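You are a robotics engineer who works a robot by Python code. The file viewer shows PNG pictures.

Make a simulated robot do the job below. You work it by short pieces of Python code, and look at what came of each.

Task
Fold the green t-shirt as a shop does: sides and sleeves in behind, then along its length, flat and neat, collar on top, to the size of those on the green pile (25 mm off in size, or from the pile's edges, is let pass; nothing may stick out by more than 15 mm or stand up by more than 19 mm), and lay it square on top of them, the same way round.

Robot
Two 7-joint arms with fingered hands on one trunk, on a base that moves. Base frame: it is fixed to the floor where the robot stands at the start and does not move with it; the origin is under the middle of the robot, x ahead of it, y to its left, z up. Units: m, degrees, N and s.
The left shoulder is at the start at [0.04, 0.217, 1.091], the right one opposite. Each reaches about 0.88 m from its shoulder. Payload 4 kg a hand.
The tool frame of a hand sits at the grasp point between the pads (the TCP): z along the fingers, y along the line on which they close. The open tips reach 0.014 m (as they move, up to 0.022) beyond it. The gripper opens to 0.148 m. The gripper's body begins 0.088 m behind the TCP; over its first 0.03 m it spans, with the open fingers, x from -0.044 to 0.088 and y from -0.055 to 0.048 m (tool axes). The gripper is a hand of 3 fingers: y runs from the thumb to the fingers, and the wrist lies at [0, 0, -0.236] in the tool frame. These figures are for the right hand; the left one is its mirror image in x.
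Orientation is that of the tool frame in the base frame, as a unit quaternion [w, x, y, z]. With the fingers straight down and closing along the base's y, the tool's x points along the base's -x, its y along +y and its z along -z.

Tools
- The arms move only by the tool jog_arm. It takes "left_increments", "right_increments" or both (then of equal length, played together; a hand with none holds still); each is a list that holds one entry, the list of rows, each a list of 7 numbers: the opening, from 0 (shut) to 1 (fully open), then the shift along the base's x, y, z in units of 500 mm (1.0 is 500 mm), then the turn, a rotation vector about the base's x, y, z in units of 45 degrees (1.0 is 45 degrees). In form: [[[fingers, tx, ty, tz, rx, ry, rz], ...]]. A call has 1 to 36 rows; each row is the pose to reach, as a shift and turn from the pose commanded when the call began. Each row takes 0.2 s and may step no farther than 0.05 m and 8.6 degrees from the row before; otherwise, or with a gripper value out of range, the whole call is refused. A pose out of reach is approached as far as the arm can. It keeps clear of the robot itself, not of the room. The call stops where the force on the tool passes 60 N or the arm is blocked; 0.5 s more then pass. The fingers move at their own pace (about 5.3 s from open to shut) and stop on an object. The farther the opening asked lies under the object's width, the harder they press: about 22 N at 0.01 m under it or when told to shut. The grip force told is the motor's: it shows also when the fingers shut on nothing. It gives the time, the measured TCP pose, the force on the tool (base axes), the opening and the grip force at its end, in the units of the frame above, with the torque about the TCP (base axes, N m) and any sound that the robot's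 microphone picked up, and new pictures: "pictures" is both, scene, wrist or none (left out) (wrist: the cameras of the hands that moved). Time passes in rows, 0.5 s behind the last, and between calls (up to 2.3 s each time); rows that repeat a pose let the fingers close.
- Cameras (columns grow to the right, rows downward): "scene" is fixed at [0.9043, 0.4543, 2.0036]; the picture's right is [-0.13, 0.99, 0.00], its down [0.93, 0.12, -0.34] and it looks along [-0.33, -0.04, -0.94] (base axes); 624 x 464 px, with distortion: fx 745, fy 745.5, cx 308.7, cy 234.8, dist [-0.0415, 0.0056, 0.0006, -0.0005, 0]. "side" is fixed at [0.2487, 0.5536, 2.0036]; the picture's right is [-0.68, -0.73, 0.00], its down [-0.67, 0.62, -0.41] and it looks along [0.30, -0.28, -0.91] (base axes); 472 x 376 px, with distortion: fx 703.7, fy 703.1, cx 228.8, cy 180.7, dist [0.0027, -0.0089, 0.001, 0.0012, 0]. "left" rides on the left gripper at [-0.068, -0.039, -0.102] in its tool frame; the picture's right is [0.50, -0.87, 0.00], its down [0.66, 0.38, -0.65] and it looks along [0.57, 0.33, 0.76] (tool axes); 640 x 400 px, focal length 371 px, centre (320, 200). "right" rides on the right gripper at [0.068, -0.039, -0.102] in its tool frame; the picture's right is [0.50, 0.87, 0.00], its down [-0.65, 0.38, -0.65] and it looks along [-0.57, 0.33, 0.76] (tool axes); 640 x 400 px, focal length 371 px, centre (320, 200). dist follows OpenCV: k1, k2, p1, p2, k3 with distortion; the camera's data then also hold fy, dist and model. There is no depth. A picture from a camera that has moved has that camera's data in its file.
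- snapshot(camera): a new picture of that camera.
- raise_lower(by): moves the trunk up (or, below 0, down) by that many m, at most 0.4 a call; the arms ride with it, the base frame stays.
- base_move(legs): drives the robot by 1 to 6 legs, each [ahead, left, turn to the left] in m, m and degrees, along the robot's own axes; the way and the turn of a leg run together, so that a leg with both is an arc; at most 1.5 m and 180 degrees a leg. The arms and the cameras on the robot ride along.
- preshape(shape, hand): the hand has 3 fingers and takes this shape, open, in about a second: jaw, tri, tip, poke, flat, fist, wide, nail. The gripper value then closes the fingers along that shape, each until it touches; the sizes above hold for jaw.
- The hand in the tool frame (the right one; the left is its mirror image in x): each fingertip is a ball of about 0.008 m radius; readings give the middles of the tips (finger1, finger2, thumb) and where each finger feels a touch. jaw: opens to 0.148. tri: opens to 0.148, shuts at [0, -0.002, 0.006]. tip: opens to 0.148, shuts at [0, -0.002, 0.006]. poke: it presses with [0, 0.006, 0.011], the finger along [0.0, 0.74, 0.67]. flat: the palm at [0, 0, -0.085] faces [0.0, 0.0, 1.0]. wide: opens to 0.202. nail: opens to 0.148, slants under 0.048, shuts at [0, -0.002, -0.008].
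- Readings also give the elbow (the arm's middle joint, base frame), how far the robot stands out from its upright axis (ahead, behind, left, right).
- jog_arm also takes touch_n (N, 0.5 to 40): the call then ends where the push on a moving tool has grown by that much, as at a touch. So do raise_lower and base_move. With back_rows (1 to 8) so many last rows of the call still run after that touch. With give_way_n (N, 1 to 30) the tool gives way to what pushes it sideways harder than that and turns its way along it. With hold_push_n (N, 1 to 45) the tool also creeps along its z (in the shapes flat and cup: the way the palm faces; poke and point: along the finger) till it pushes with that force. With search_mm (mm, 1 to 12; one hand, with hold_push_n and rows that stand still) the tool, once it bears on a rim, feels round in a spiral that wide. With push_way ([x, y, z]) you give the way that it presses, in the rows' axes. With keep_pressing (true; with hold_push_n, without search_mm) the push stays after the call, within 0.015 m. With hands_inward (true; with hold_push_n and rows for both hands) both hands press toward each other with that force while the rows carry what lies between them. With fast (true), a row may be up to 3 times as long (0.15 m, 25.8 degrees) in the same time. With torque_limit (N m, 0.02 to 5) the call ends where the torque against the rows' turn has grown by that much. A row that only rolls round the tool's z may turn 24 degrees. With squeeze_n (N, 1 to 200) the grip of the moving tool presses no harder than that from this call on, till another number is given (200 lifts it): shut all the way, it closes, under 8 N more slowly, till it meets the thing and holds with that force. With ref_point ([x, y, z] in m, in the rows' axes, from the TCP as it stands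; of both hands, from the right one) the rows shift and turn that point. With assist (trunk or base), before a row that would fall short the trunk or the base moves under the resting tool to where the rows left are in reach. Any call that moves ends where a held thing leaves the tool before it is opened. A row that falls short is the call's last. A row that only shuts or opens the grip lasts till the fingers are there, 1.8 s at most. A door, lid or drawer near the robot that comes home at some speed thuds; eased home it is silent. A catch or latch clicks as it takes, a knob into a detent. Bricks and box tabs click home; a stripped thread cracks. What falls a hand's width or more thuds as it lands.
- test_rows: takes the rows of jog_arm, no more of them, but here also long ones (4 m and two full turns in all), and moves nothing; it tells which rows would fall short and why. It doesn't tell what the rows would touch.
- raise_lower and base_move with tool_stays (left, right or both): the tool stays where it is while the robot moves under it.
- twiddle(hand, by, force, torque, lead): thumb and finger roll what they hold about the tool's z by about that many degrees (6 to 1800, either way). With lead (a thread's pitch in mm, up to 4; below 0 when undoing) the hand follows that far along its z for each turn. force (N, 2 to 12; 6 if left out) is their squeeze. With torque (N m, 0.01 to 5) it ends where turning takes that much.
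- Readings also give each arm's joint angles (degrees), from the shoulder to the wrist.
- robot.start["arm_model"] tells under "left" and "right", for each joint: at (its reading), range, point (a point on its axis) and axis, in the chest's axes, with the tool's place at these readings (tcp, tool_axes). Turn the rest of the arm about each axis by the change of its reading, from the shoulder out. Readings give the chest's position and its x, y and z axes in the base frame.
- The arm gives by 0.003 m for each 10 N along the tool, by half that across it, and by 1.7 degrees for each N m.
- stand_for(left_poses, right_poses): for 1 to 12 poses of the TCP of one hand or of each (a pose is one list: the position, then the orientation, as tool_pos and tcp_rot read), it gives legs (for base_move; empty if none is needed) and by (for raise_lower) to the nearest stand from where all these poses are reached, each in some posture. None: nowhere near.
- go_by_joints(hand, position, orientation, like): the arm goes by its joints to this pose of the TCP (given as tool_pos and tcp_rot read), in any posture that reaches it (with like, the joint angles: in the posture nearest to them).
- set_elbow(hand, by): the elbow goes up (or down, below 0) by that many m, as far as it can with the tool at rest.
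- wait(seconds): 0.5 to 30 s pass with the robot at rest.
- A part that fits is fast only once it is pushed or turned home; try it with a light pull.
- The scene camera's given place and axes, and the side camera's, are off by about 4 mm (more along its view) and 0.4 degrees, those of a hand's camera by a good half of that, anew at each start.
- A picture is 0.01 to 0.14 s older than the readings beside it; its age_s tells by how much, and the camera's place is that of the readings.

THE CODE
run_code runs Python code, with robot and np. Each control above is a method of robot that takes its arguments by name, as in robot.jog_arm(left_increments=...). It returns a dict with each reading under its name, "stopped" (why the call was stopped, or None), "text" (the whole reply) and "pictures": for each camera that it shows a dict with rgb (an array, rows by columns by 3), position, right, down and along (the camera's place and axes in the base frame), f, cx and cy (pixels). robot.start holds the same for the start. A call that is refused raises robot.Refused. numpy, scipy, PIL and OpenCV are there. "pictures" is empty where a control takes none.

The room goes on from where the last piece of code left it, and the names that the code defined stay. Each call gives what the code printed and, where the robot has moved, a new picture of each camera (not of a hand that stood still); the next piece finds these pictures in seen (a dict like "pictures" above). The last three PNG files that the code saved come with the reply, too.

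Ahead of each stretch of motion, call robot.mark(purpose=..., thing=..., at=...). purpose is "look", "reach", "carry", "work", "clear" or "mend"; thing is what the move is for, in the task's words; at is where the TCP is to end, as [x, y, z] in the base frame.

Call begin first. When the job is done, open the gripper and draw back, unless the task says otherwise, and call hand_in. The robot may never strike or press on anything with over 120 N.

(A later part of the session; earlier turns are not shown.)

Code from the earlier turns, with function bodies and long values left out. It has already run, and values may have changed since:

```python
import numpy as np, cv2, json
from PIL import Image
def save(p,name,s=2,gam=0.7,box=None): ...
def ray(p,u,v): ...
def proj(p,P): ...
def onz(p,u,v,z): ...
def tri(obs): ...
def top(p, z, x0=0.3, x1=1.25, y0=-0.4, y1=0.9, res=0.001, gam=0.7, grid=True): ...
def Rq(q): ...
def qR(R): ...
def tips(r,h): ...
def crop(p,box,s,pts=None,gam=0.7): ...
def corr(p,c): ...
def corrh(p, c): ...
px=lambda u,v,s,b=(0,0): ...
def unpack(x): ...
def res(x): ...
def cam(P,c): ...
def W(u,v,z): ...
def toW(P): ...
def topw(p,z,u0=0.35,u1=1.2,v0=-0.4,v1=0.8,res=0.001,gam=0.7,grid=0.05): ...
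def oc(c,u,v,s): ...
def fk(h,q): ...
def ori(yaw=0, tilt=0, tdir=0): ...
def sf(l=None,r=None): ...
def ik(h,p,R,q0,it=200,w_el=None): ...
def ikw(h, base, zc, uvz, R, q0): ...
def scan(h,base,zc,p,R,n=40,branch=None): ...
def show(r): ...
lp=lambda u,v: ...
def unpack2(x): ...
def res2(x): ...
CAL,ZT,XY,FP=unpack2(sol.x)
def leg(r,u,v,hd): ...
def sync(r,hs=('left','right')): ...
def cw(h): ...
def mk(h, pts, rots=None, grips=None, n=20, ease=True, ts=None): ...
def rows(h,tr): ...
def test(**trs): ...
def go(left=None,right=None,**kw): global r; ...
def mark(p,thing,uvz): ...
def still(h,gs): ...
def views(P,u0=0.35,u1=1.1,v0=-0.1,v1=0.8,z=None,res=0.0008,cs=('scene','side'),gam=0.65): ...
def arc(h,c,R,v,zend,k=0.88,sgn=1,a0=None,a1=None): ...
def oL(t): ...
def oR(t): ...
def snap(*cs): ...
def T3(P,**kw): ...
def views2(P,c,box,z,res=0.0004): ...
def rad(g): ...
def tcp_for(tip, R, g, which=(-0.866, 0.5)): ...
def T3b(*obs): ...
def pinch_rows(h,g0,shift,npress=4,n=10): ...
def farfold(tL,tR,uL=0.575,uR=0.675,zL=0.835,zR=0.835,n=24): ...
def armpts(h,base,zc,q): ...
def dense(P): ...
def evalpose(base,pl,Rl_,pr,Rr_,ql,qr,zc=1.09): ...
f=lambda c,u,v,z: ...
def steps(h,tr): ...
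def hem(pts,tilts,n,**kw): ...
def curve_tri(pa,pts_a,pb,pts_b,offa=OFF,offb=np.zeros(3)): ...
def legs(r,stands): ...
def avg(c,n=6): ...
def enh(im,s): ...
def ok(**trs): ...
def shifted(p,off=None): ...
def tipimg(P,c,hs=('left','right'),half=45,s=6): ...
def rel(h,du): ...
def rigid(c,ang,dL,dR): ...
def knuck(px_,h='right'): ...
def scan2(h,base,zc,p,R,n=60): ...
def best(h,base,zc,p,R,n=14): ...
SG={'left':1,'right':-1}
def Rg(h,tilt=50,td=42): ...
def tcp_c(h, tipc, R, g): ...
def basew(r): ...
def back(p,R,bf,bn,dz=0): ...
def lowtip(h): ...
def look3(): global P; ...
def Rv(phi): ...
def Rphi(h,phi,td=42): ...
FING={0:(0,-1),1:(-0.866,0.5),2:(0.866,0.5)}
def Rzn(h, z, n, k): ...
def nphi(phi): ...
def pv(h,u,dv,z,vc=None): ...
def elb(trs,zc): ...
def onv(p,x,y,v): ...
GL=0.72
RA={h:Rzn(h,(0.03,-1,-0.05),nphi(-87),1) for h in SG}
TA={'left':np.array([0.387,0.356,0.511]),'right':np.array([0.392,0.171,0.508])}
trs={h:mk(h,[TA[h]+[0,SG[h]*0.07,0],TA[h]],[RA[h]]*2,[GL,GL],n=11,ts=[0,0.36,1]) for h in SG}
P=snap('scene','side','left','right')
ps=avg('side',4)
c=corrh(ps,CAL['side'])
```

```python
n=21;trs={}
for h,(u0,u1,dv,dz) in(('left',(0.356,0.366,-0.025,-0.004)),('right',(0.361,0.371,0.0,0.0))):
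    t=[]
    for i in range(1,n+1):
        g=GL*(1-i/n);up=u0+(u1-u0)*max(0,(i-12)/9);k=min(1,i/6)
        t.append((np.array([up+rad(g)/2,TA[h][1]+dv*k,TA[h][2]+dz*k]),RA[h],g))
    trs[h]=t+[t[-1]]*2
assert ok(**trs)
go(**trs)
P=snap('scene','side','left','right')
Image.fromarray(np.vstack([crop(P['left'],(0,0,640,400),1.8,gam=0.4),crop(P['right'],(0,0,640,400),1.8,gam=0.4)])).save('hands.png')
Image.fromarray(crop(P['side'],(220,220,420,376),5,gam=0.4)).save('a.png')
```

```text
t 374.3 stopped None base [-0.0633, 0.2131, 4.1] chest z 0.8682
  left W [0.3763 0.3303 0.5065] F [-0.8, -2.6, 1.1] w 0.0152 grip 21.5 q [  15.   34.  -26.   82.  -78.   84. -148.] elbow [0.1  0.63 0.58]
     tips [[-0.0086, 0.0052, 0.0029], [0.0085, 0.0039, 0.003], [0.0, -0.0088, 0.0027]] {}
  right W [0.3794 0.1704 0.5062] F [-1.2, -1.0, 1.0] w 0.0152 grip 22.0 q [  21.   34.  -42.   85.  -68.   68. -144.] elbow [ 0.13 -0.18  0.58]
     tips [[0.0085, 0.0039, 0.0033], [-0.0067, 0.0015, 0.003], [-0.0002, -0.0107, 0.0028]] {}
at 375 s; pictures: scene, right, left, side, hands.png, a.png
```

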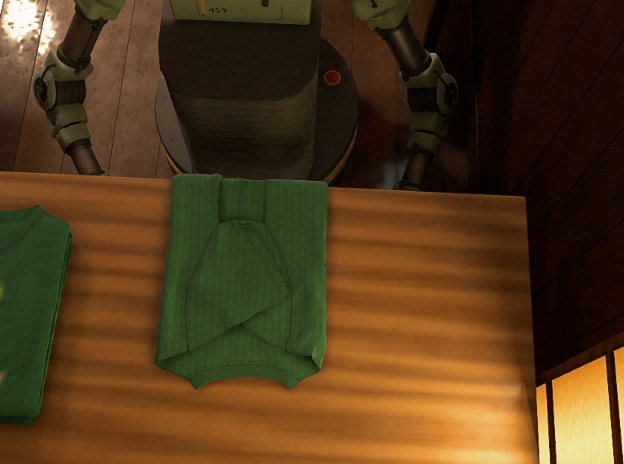

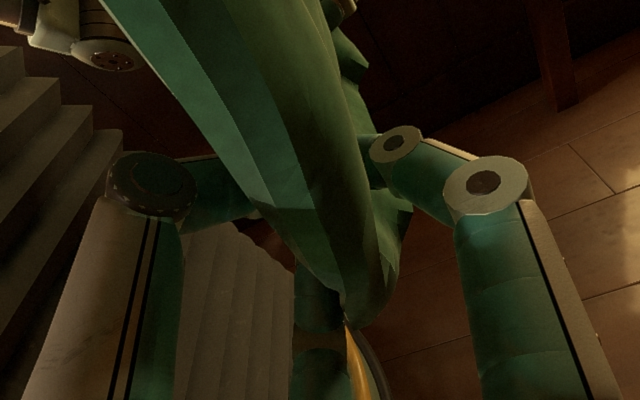

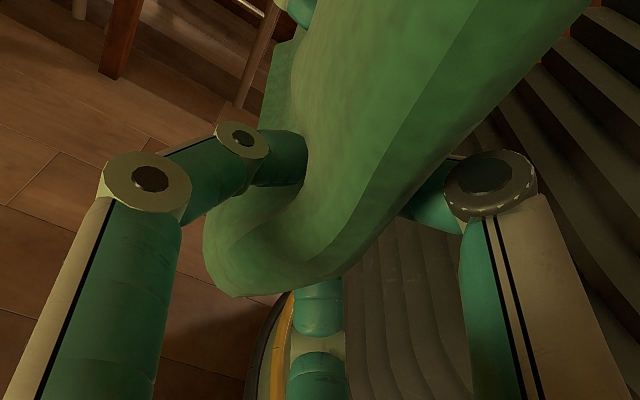

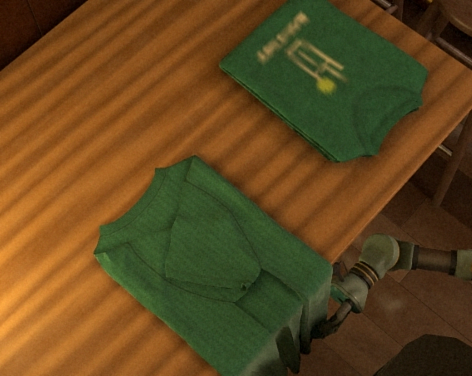

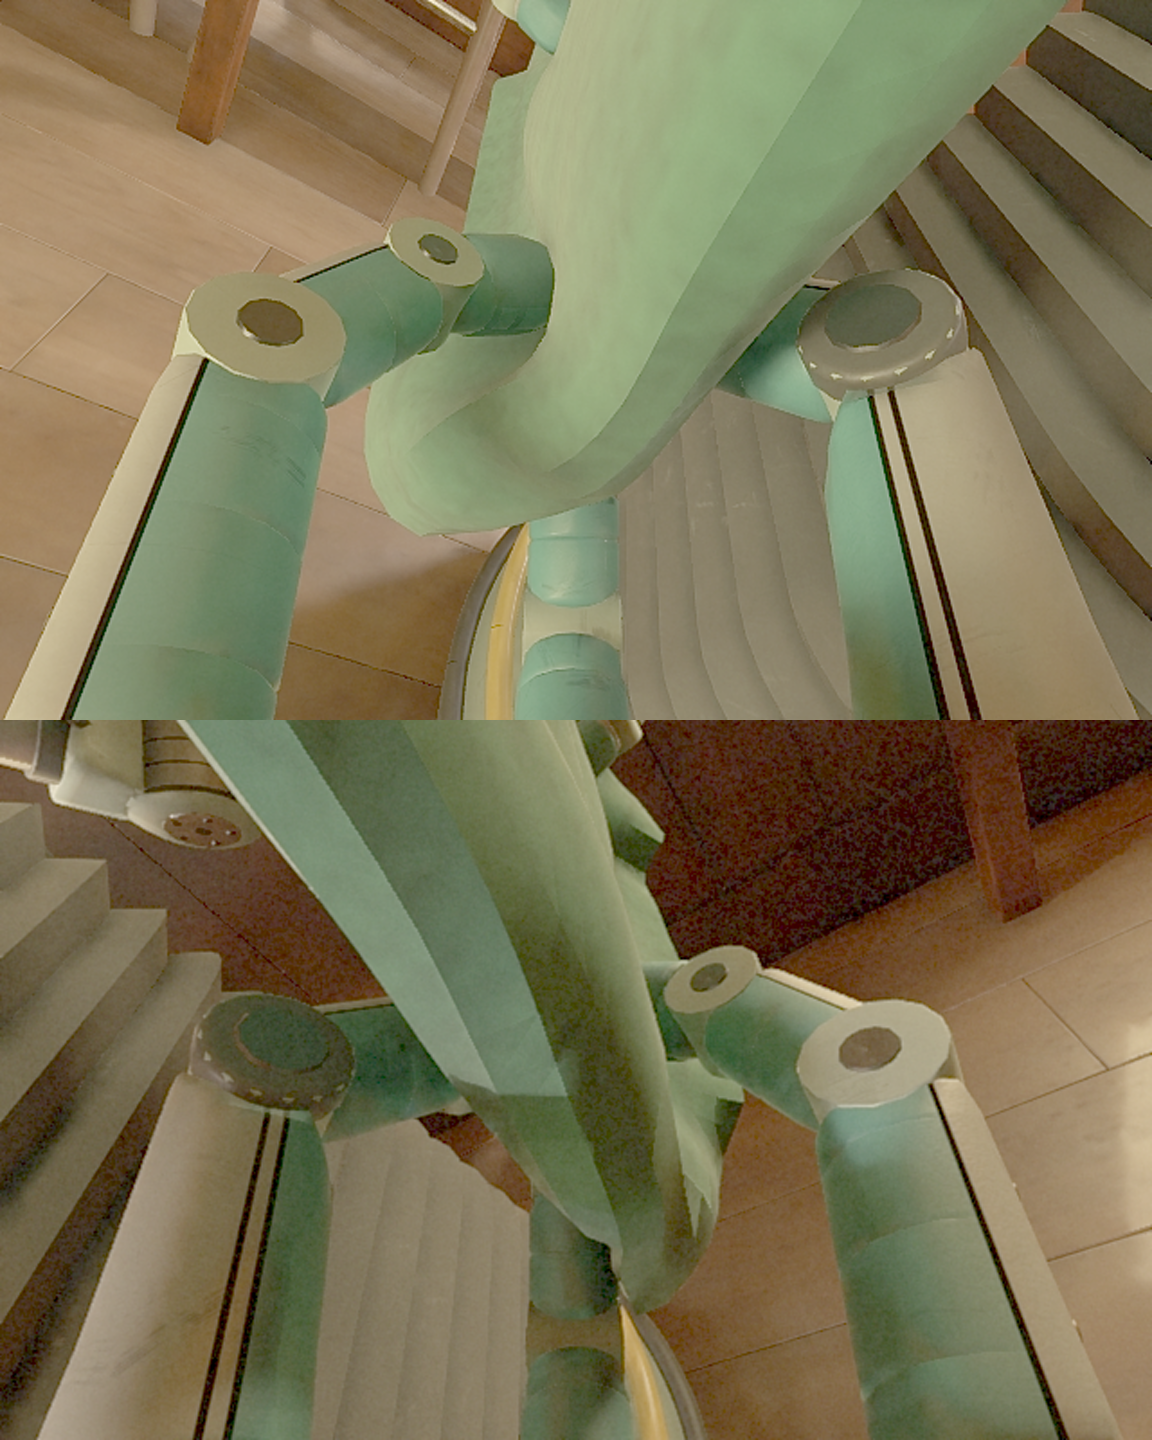

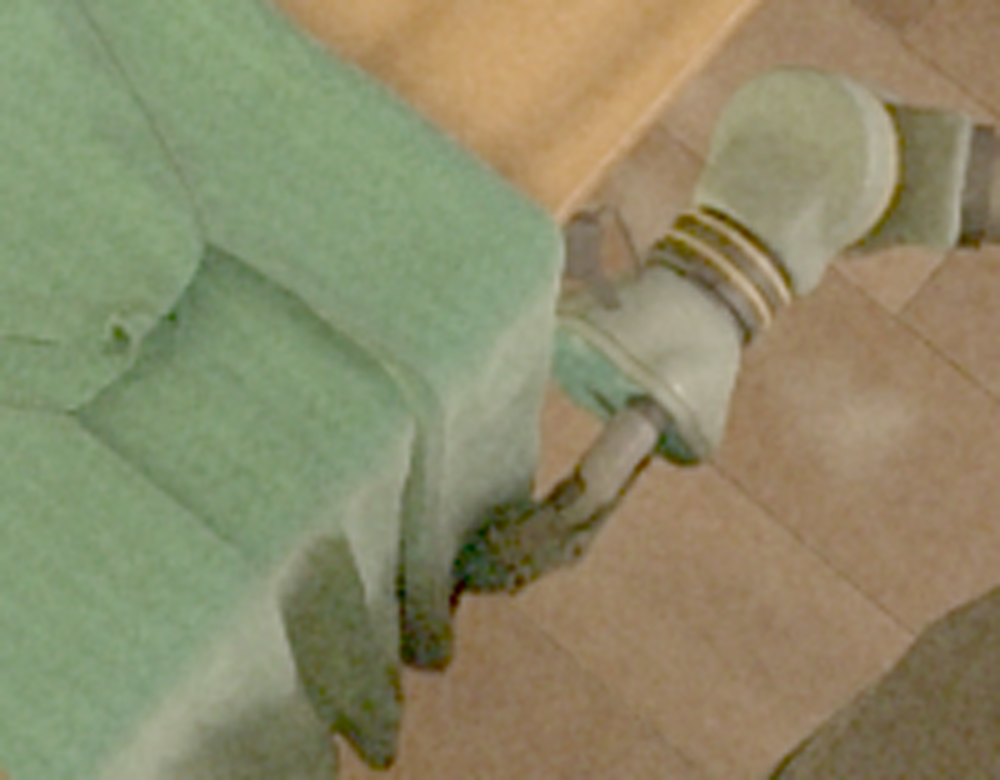

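```python
way=[(0.338,0.086,0.533,0.248,(0.0,-1,-0.05),-45),(0.318,0.090,0.60,0.235,(0.0,-1,-0.08),15),(0.315,0.092,0.70,0.215,(-0.05,-1,-0.12),65),(0.325,0.092,0.93,0.215,(-0.05,-1,-0.15),85)]
trs={h:mk(h,[pv(h,u,dv,z,vc) for u,dv,z,vc,zt,ph in way],[Rzn(h,zt,nphi(ph),1) for u,dv,z,vc,zt,ph in way],[0]*4,n=33,ts=[0,0.23,0.47,0.69,1]) for h in SG}
print(steps('left',trs['left']),steps('right',trs['right']),ok(**trs),elb(trs,0.868))
```

```text
steps left (np.float64(0.0231), np.float64(9.94))
steps right (np.float64(0.0231), np.float64(9.94))
(np.float64(0.0231), np.float64(9.94)) (np.float64(0.0231), np.float64(9.94)) False (np.float64(0.735), array([ 65.,  57., -36., 123., -60.,  61.,  97.]))
at 375 s; pictures: scene, side
```

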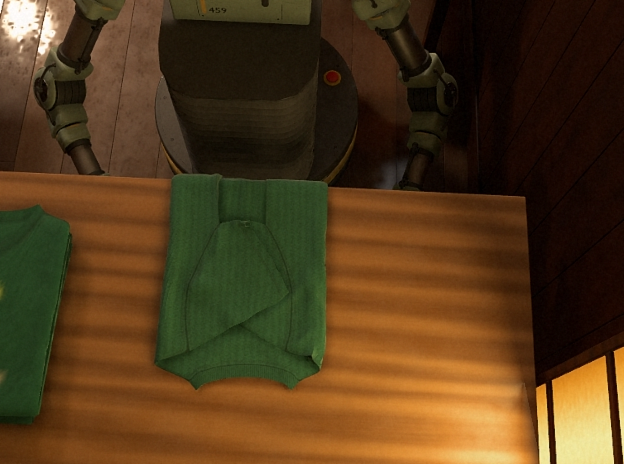

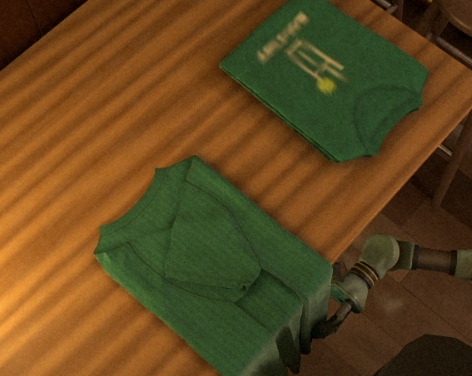

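```python
way=[(0.338,0.086,0.533,0.25,(0.0,-1,-0.05),-45),(0.318,0.090,0.60,0.24,(0.0,-1,-0.08),15),(0.315,0.092,0.70,0.226,(-0.05,-1,-0.12),65),(0.325,0.092,0.93,0.226,(-0.05,-1,-0.15),85)]
trs={h:mk(h,[pv(h,u,dv,z,vc) for u,dv,z,vc,zt,ph in way],[Rzn(h,zt,nphi(ph),1) for u,dv,z,vc,zt,ph in way],[0]*4,n=35,ts=[0,0.19,0.47,0.72,1]) for h in SG}
print(steps('left',trs['left']),elb(trs,0.868));assert ok(**trs) and elb(trs,0.868)[0]<0.746
mark('work','green t-shirt (fold the hem half over along its length)',(0.72,0.357,0.815))
go(**trs)
r=robot.raise_lower(by=0.135);sync(r);show(r)
P=snap('scene','side','left','right')
Image.fromarray(np.vstack([crop(P['left'],(0,0,640,400),1.8,gam=0.5),crop(P['right'],(0,0,640,400),1.8,gam=0.5)])).save('hands.png')
Image.fromarray(crop(P['scene'],(100,0,420,420),3,gam=0.6)).save('a.png')
```

```text
(np.float64(0.0235), np.float64(8.05)) (np.float64(0.741), array([ 65.,  58., -35., 122., -58.,  62.,  95.]))
t 382.1 stopped None base [-0.0634, 0.2131, 4.1] chest z 0.8682
  left W [0.3311 0.3157 0.9297] F [-0.6, -4.8, 0.6] w 0.0133 grip 22.1 q [ 66.  57. -36. 121. -60.  62.  96.] elbow [0.2  0.73 0.8 ]
     tips [[-0.0104, 0.0038, 0.0028], [0.0064, 0.0026, 0.002], [0.0, -0.0088, 0.0027]] {}
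  right W [0.3296 0.1337 0.9286] F [-1.4, 1.3, -0.1] w 0.0137 grip 22.2 q [ 89.  63. -68. 122. -38.  48.  82.] elbow [ 0.18 -0.31  0.88]
     tips [[0.0089, 0.0055, 0.0046], [-0.006, -0.0003, 0.002], [-0.0003, -0.0092, 0.0021]] {}
t 384.5 stopped None base [-0.0633, 0.2131, 4.1] chest z 1.007
  left W [0.3313 0.3159 1.0652] F [-0.4, -5.1, 0.8] w 0.0133 grip 21.5 q [ 65.  57. -35. 122. -60.  62.  96.] elbow [0.2  0.73 0.94]
     tips [[-0.0104, 0.0038, 0.0028], [0.0064, 0.0026, 0.002], [0.0, -0.0088, 0.0027]] {}
  right W [0.3297 0.1339 1.0646] F [-0.5, 1.9, -0.1] w 0.0137 grip 22.2 q [ 88.  63. -68. 122. -38.  48.  82.] elbow [ 0.18 -0.31  1.01]
     tips [[0.0089, 0.0055, 0.0046], [-0.006, -0.0003, 0.002], [-0.0003, -0.0092, 0.0021]] {}
at 385 s; pictures: scene, right, left, side, hands.png, a.png
```

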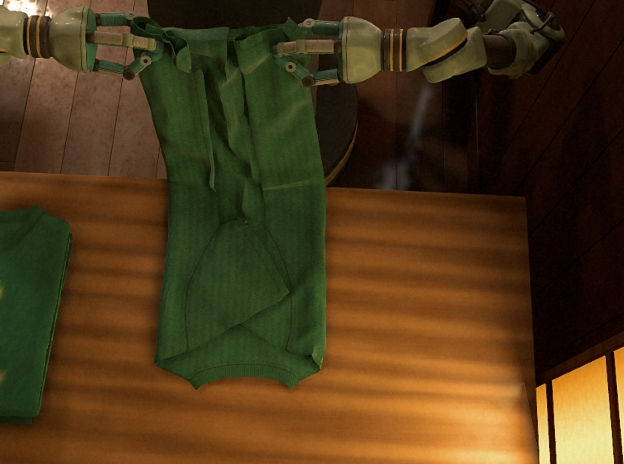

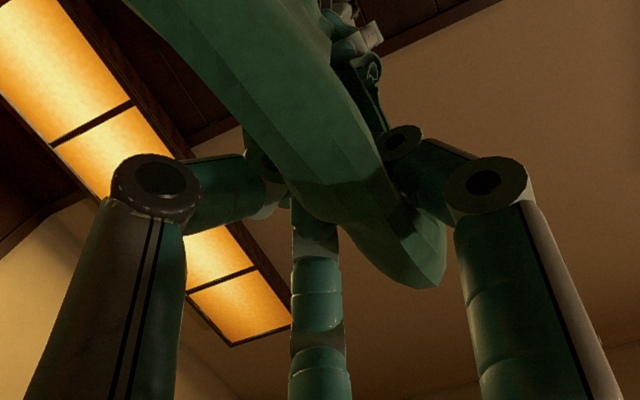

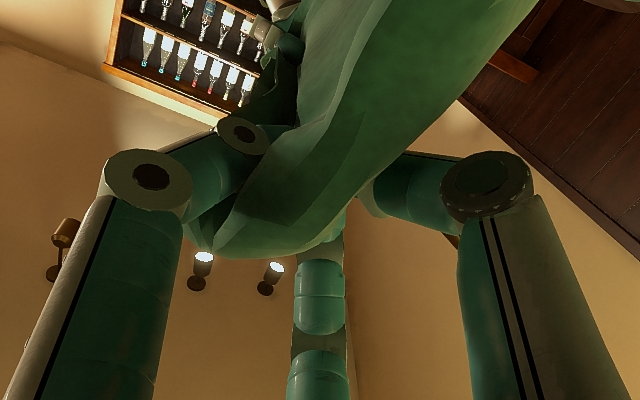

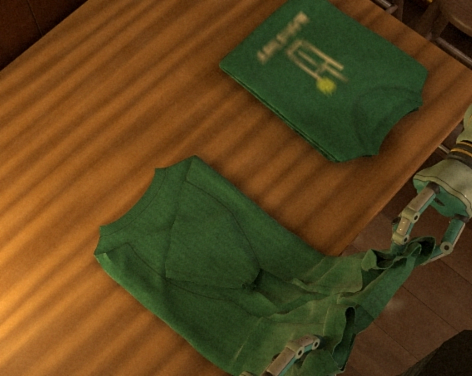

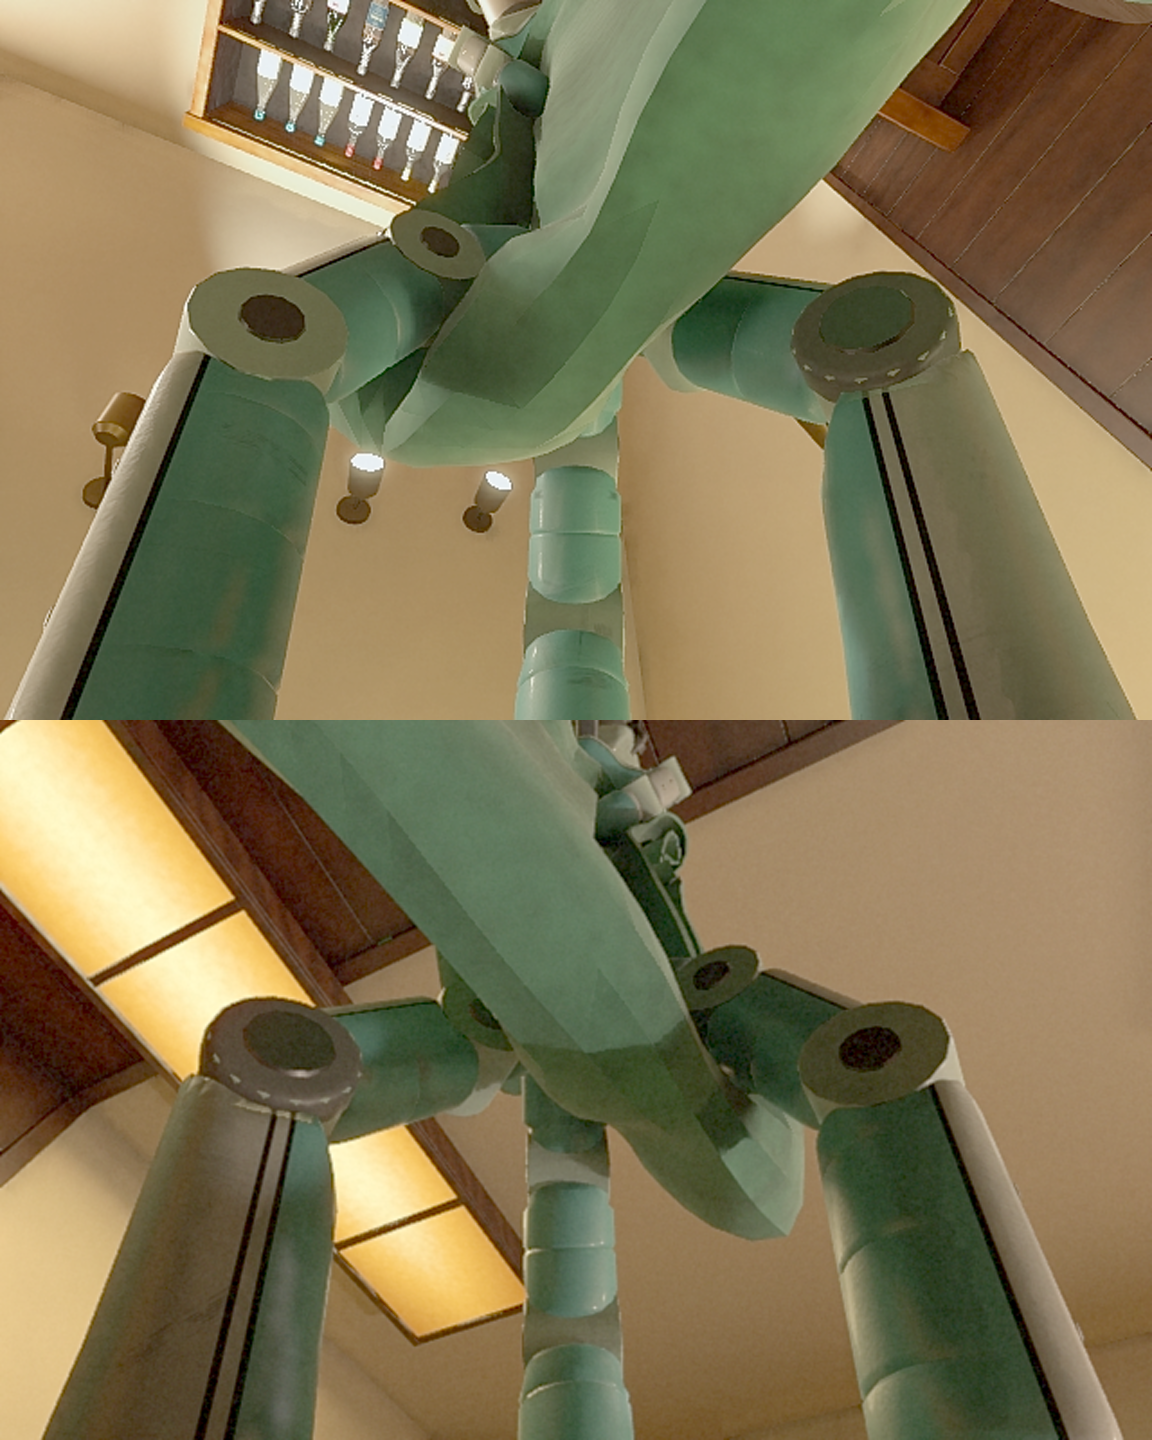

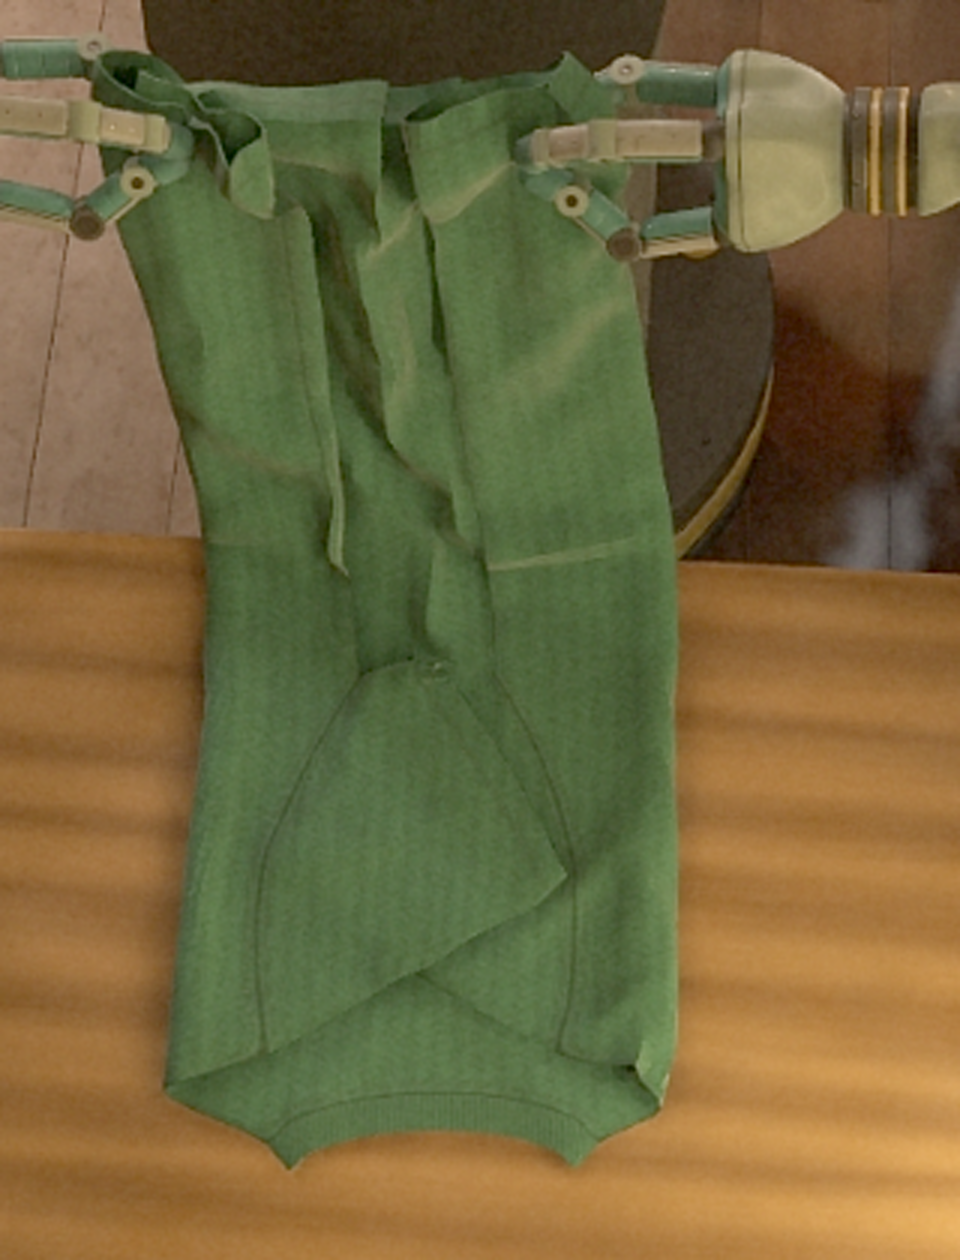

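```python
trs={h:mk(h,[pv(h,0.335,0.0895,1.052,0.256)],[Rzn(h,(-0.05,-1,-0.18),nphi(92),1)],[0],n=5) for h in SG}
print(elb(trs,1.007));assert ok(**trs) and elb(trs,1.007)[0]<0.752
go(**trs)
b=basew(r);print(b)
lg=legs(r,[(0.150,b[1]-0.002,b[2])]);print(lg)
r=robot.base_move(legs=lg);sync(r);show(r)
P=snap('scene','side','left','right')
Image.fromarray(np.vstack([tipimg(P,'scene'),tipimg(P,'side')])).save('a.png')
views(P,0.35,0.90,0.05,0.5,z=0.786,res=0.0006)
```

```text
(np.float64(0.743), array([ 62.,  61., -35., 118., -57.,  68.,  94.]))
t 389.0 stopped None base [-0.0633, 0.2131, 4.1] chest z 1.007
  left W [0.3396 0.345  1.0528] F [-0.6, -4.7, 1.0] w 0.0133 grip 21.9 q [ 63.  60. -35. 118. -57.  68.  94.] elbow [0.18 0.74 0.94]
     tips [[-0.0104, 0.0038, 0.0028], [0.006, 0.0012, 0.0022], [0.0, -0.0088, 0.0027]] {}
  right W [0.3398 0.1654 1.0522] F [-1.0, 0.9, 0.1] w 0.0137 grip 22.1 q [ 91.  58. -73. 122. -41.  44.  92.] elbow [ 0.21 -0.3   1.02]
     tips [[0.0089, 0.0055, 0.0046], [-0.006, -0.0003, 0.002], [-0.0003, -0.0092, 0.0021]] {}
[-0.0501  0.2187 -0.75  ]
[[0.20006533729131806, 0.0006188273694300028, 0.0]]
t 391.5 stopped None base [0.136, 0.2306, 4.5] chest z 1.007
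  left W [0.5398 0.3466 1.0532] F [-0.5, -4.6, 1.3] w 0.0133 grip 21.8 q [ 63.  60. -35. 118. -57.  68.  94.] elbow [0.38 0.74 0.94]
     tips [[-0.0104, 0.0038, 0.0028], [0.006, 0.0012, 0.0022], [0.0, -0.0088, 0.0027]] {}
  right W [0.5406 0.1669 1.0525] F [-0.8, 0.5, 0.3] w 0.0137 grip 22.5 q [ 91.  58. -73. 122. -41.  44.  92.] elbow [ 0.41 -0.29  1.02]
     tips [[0.0089, 0.0055, 0.0046], [-0.006, -0.0003, 0.002], [-0.0003, -0.0092, 0.0021]] {}
at 392 s; pictures: scene, right, left, side, a.png, top_scene.png, top_side.png
```

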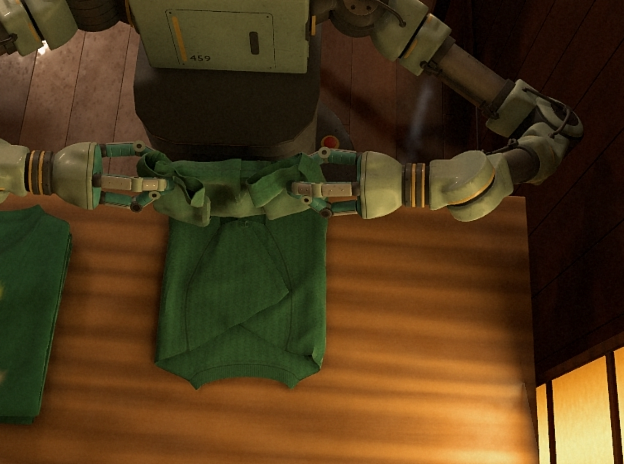

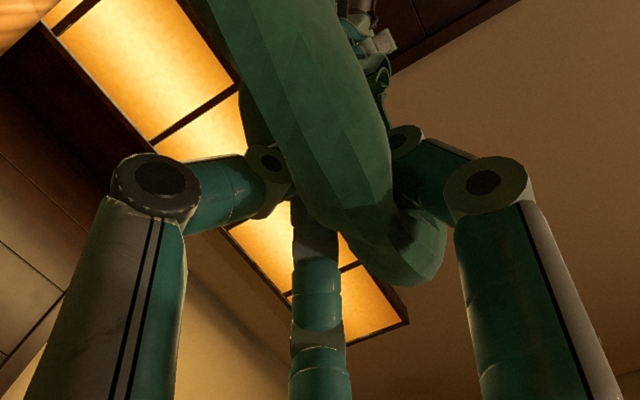

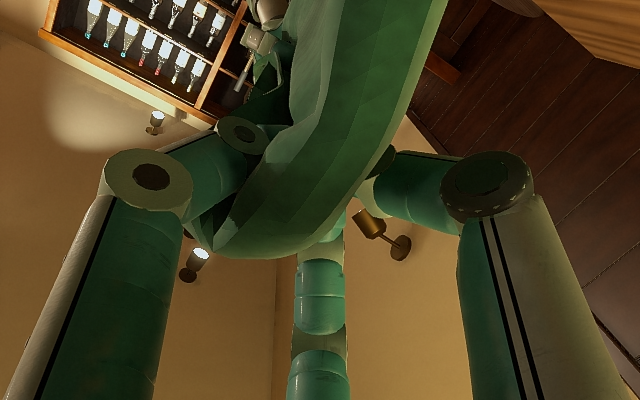

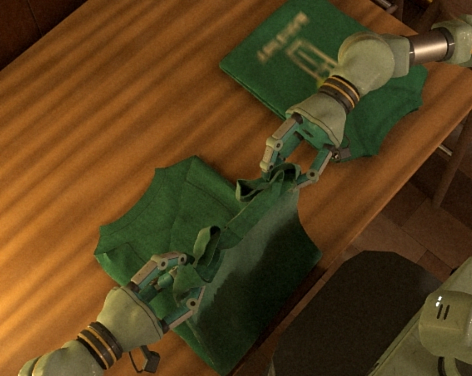

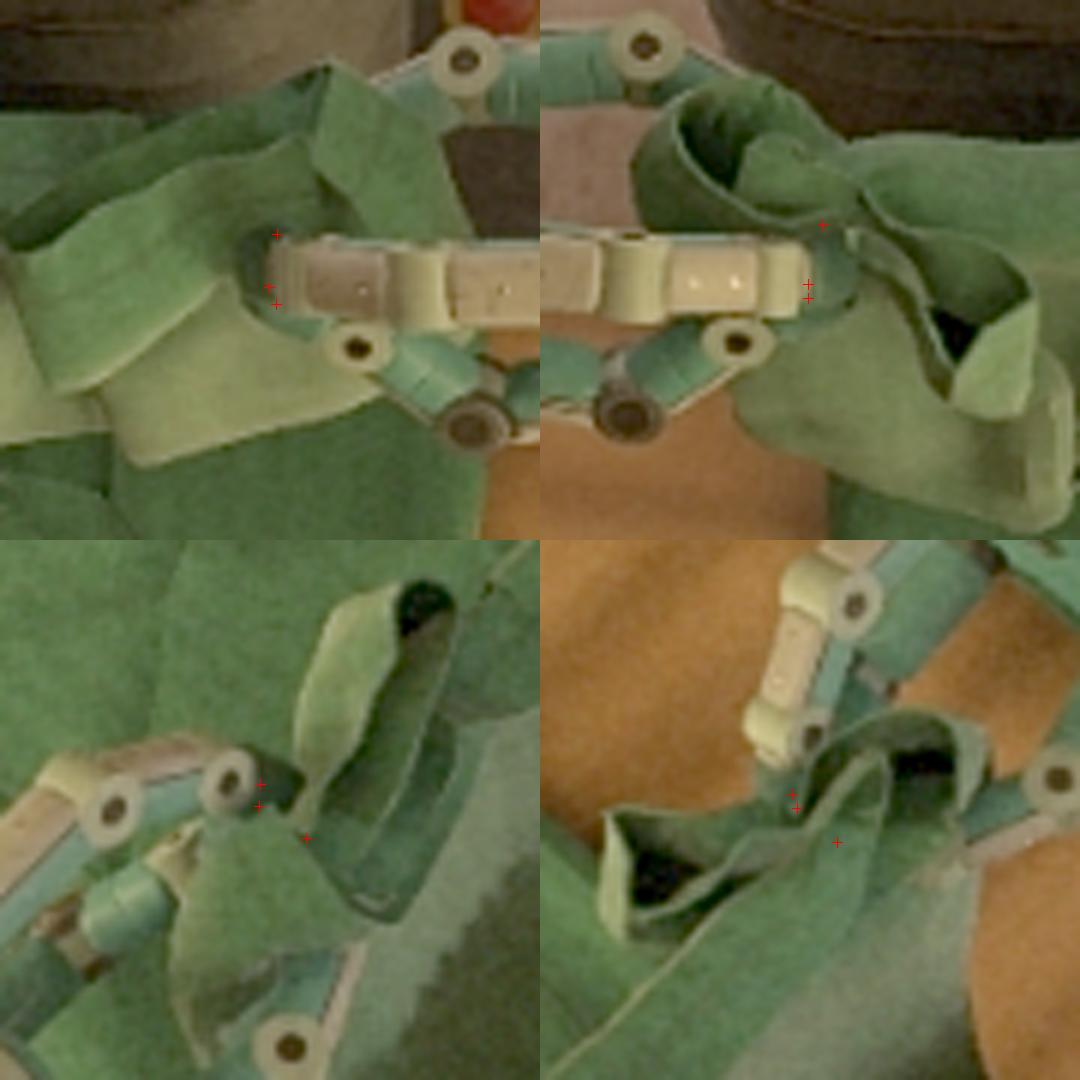

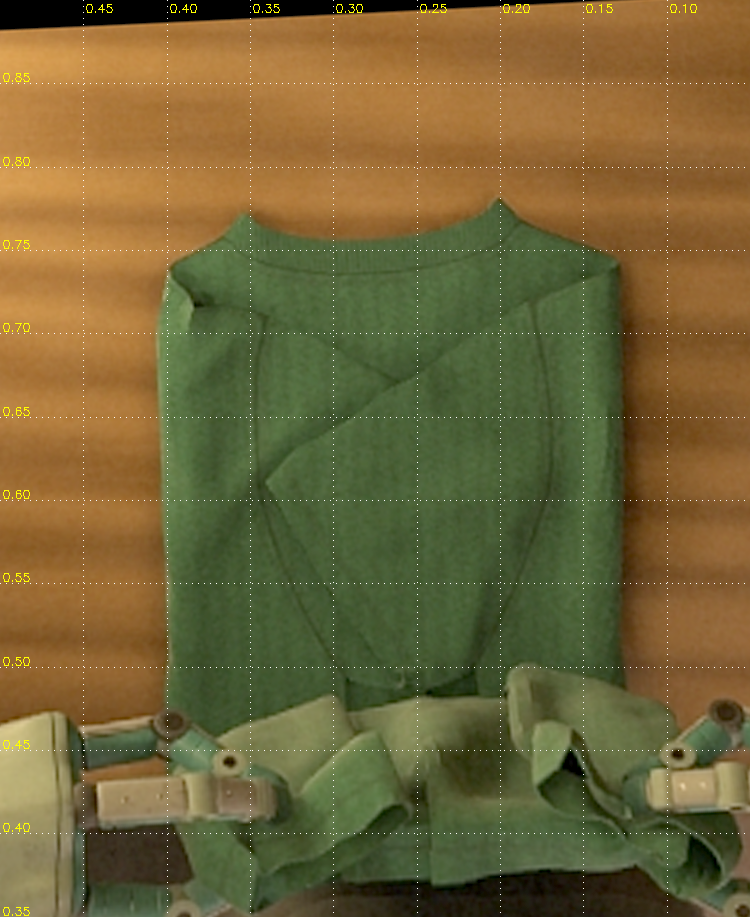

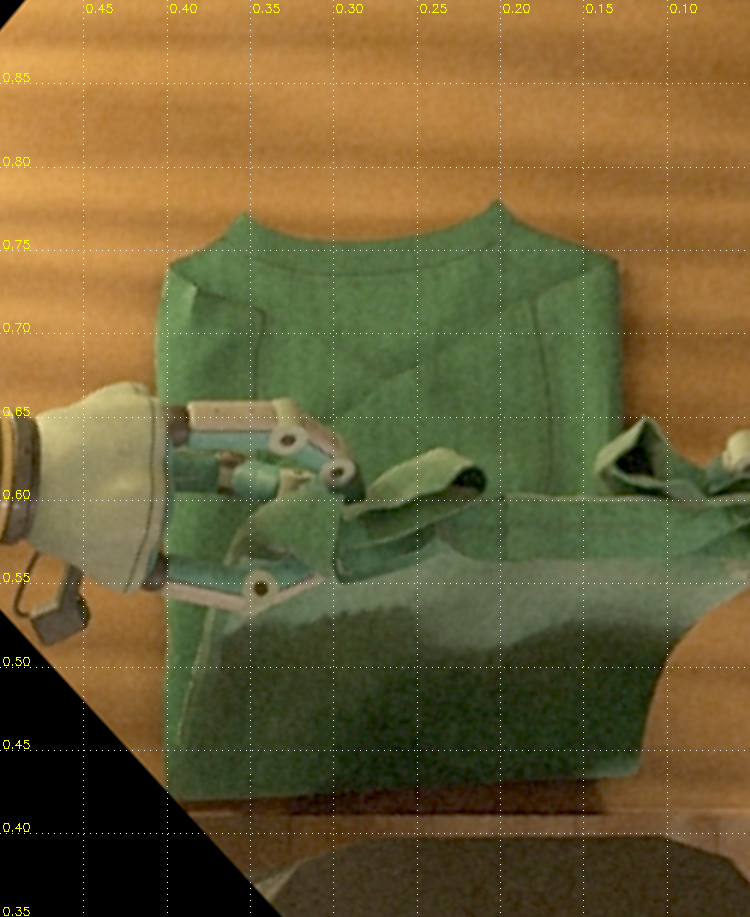

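```python
import inspect
P=snap('scene','side','left','right')
Image.fromarray(np.vstack([crop(P['left'],(0,0,640,400),1.5 if False else 2,gam=0.55)[::1],crop(P['right'],(0,0,640,400),2,gam=0.55)])).save('hands.png')
Image.fromarray(crop(P['scene'],(0,0,624,464),2,gam=0.6)).save('a.png')
Image.fromarray(crop(P['side'],(0,0,472,376),3,gam=0.6)).save('b.png')
show(r)
print(FING)
```

```text
t 391.5 stopped None base [0.136, 0.2306, 4.5] chest z 1.007
  left W [0.5398 0.3466 1.0532] F [-0.5, -4.6, 1.3] w 0.0133 grip 21.8 q [ 63.  60. -35. 118. -57.  68.  94.] elbow [0.38 0.74 0.94]
     tips [[-0.0104, 0.0038, 0.0028], [0.006, 0.0012, 0.0022], [0.0, -0.0088, 0.0027]] {}
  right W [0.5406 0.1669 1.0525] F [-0.8, 0.5, 0.3] w 0.0137 grip 22.5 q [ 91.  58. -73. 122. -41.  44.  92.] elbow [ 0.41 -0.29  1.02]
     tips [[0.0089, 0.0055, 0.0046], [-0.006, -0.0003, 0.002], [-0.0003, -0.0092, 0.0021]] {}
{0: (0, -1), 1: (-0.866, 0.5), 2: (0.866, 0.5)}
at 393 s; pictures: hands.png, a.png, b.png
```

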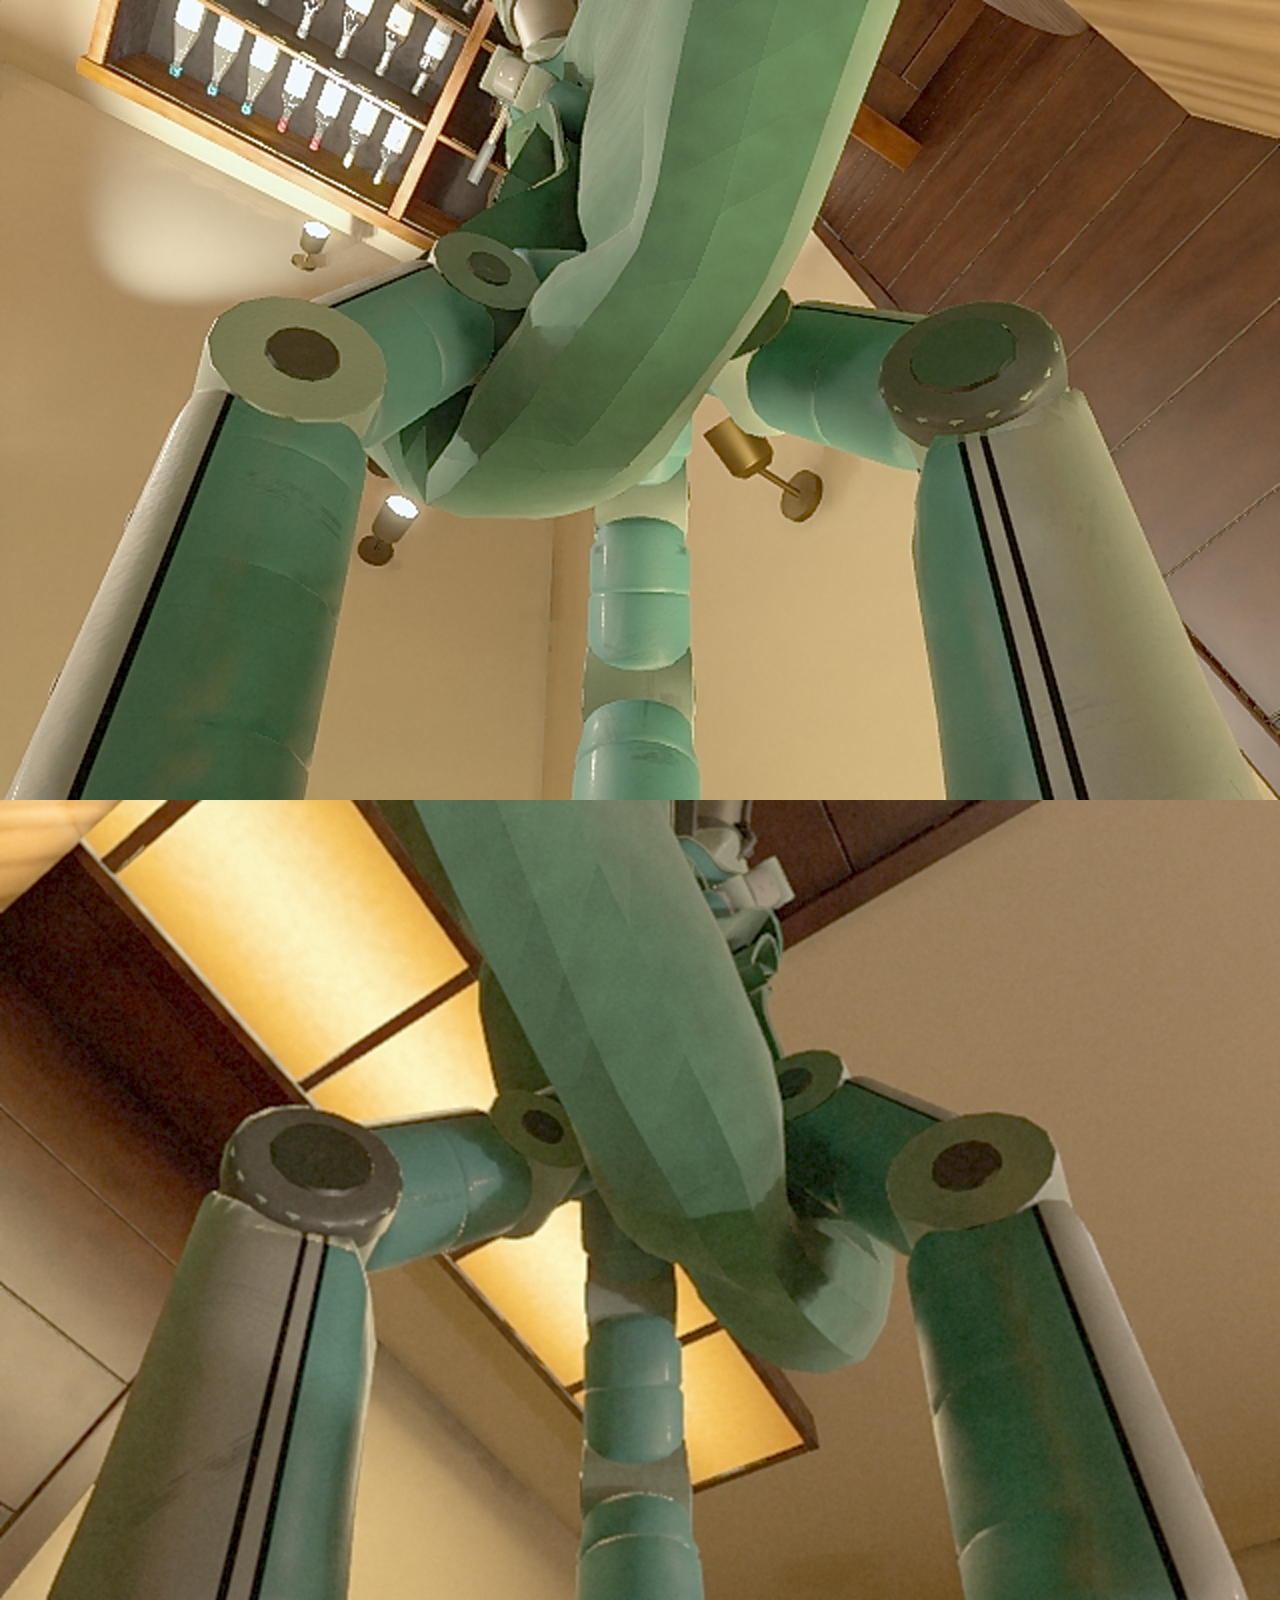

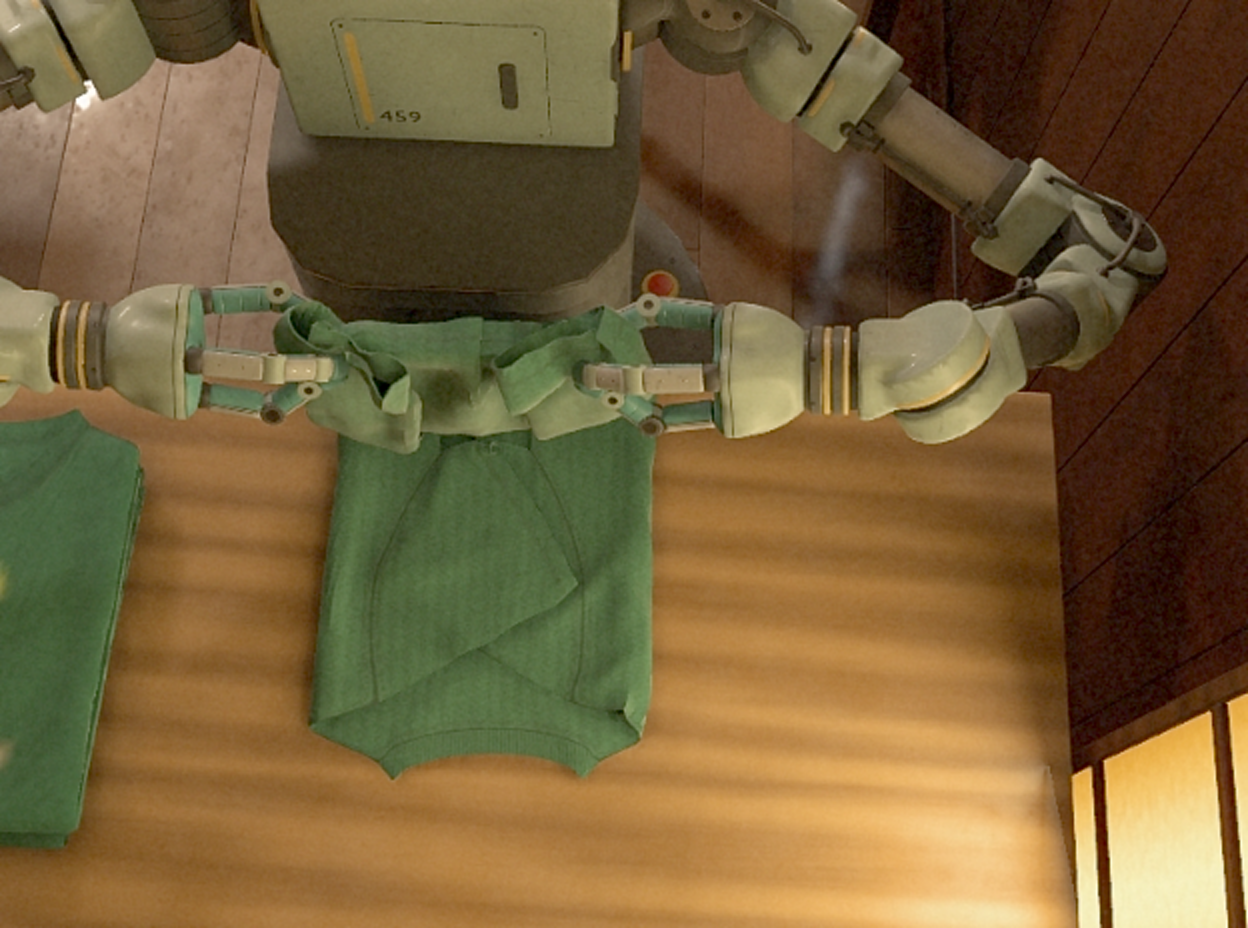

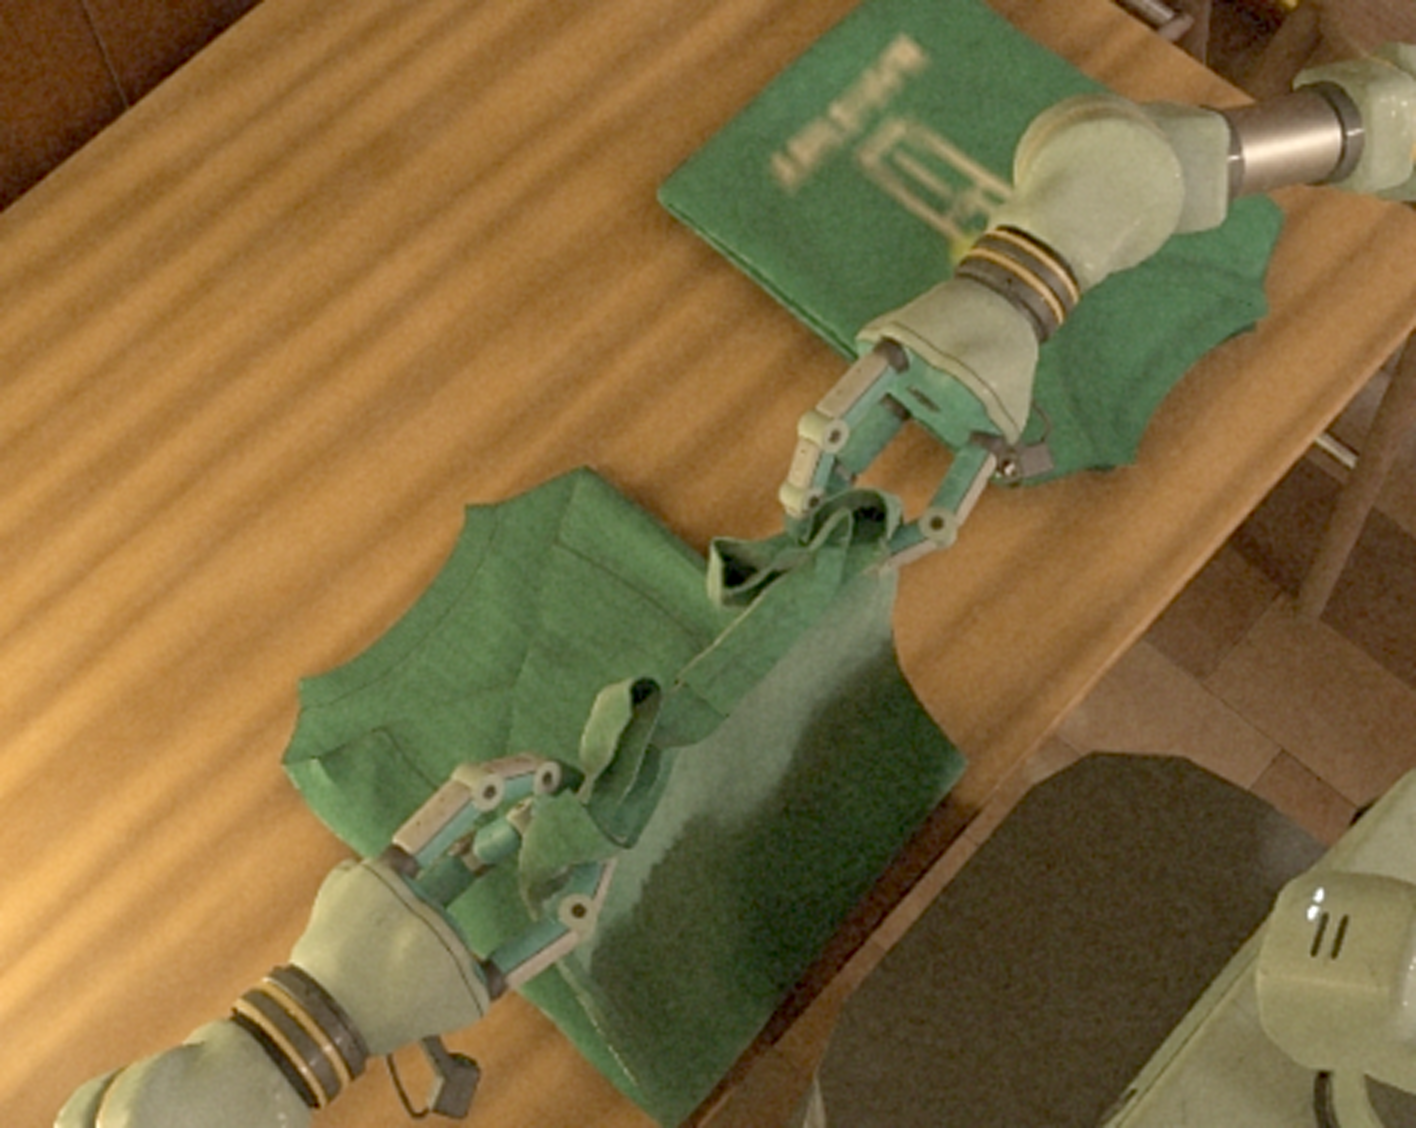

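```python
VC=0.266
def layp(wps,n,dv=0.0895,g=0,ease=True):
    trs={}
    for h in('left','right'):
        pts=[pv(h,w[0],w[4] if len(w)>4 else dv,w[1]) for w in wps]
        rots=[Rzn(h,(-0.05,-1,-w[3]),nphi(w[2]),1) for w in wps]
        trs[h]=mk(h,pts,rots,[g]*len(wps),n=n,ease=ease)
    return trs
full=layp([(0.578,0.975,102,0.22),(0.645,0.895,120,0.3),(0.695,0.832,150,0.38),(0.708,0.812,168,0.42)],24)
print(ok(**full),elb(full,1.007))
t1=layp([(0.578,0.975,102,0.22),(0.632,0.91,116,0.28)],14)
print(ok(**t1),elb(t1,1.007))
```

```text
True (np.float64(0.744), array([ 64.,  44., -63.,  74., -69.,  83., 125.]))
True (np.float64(0.744), array([ 58.,  54., -49.,  97., -65.,  77.,  91.]))
at 393 s; pictures: scene, side
```

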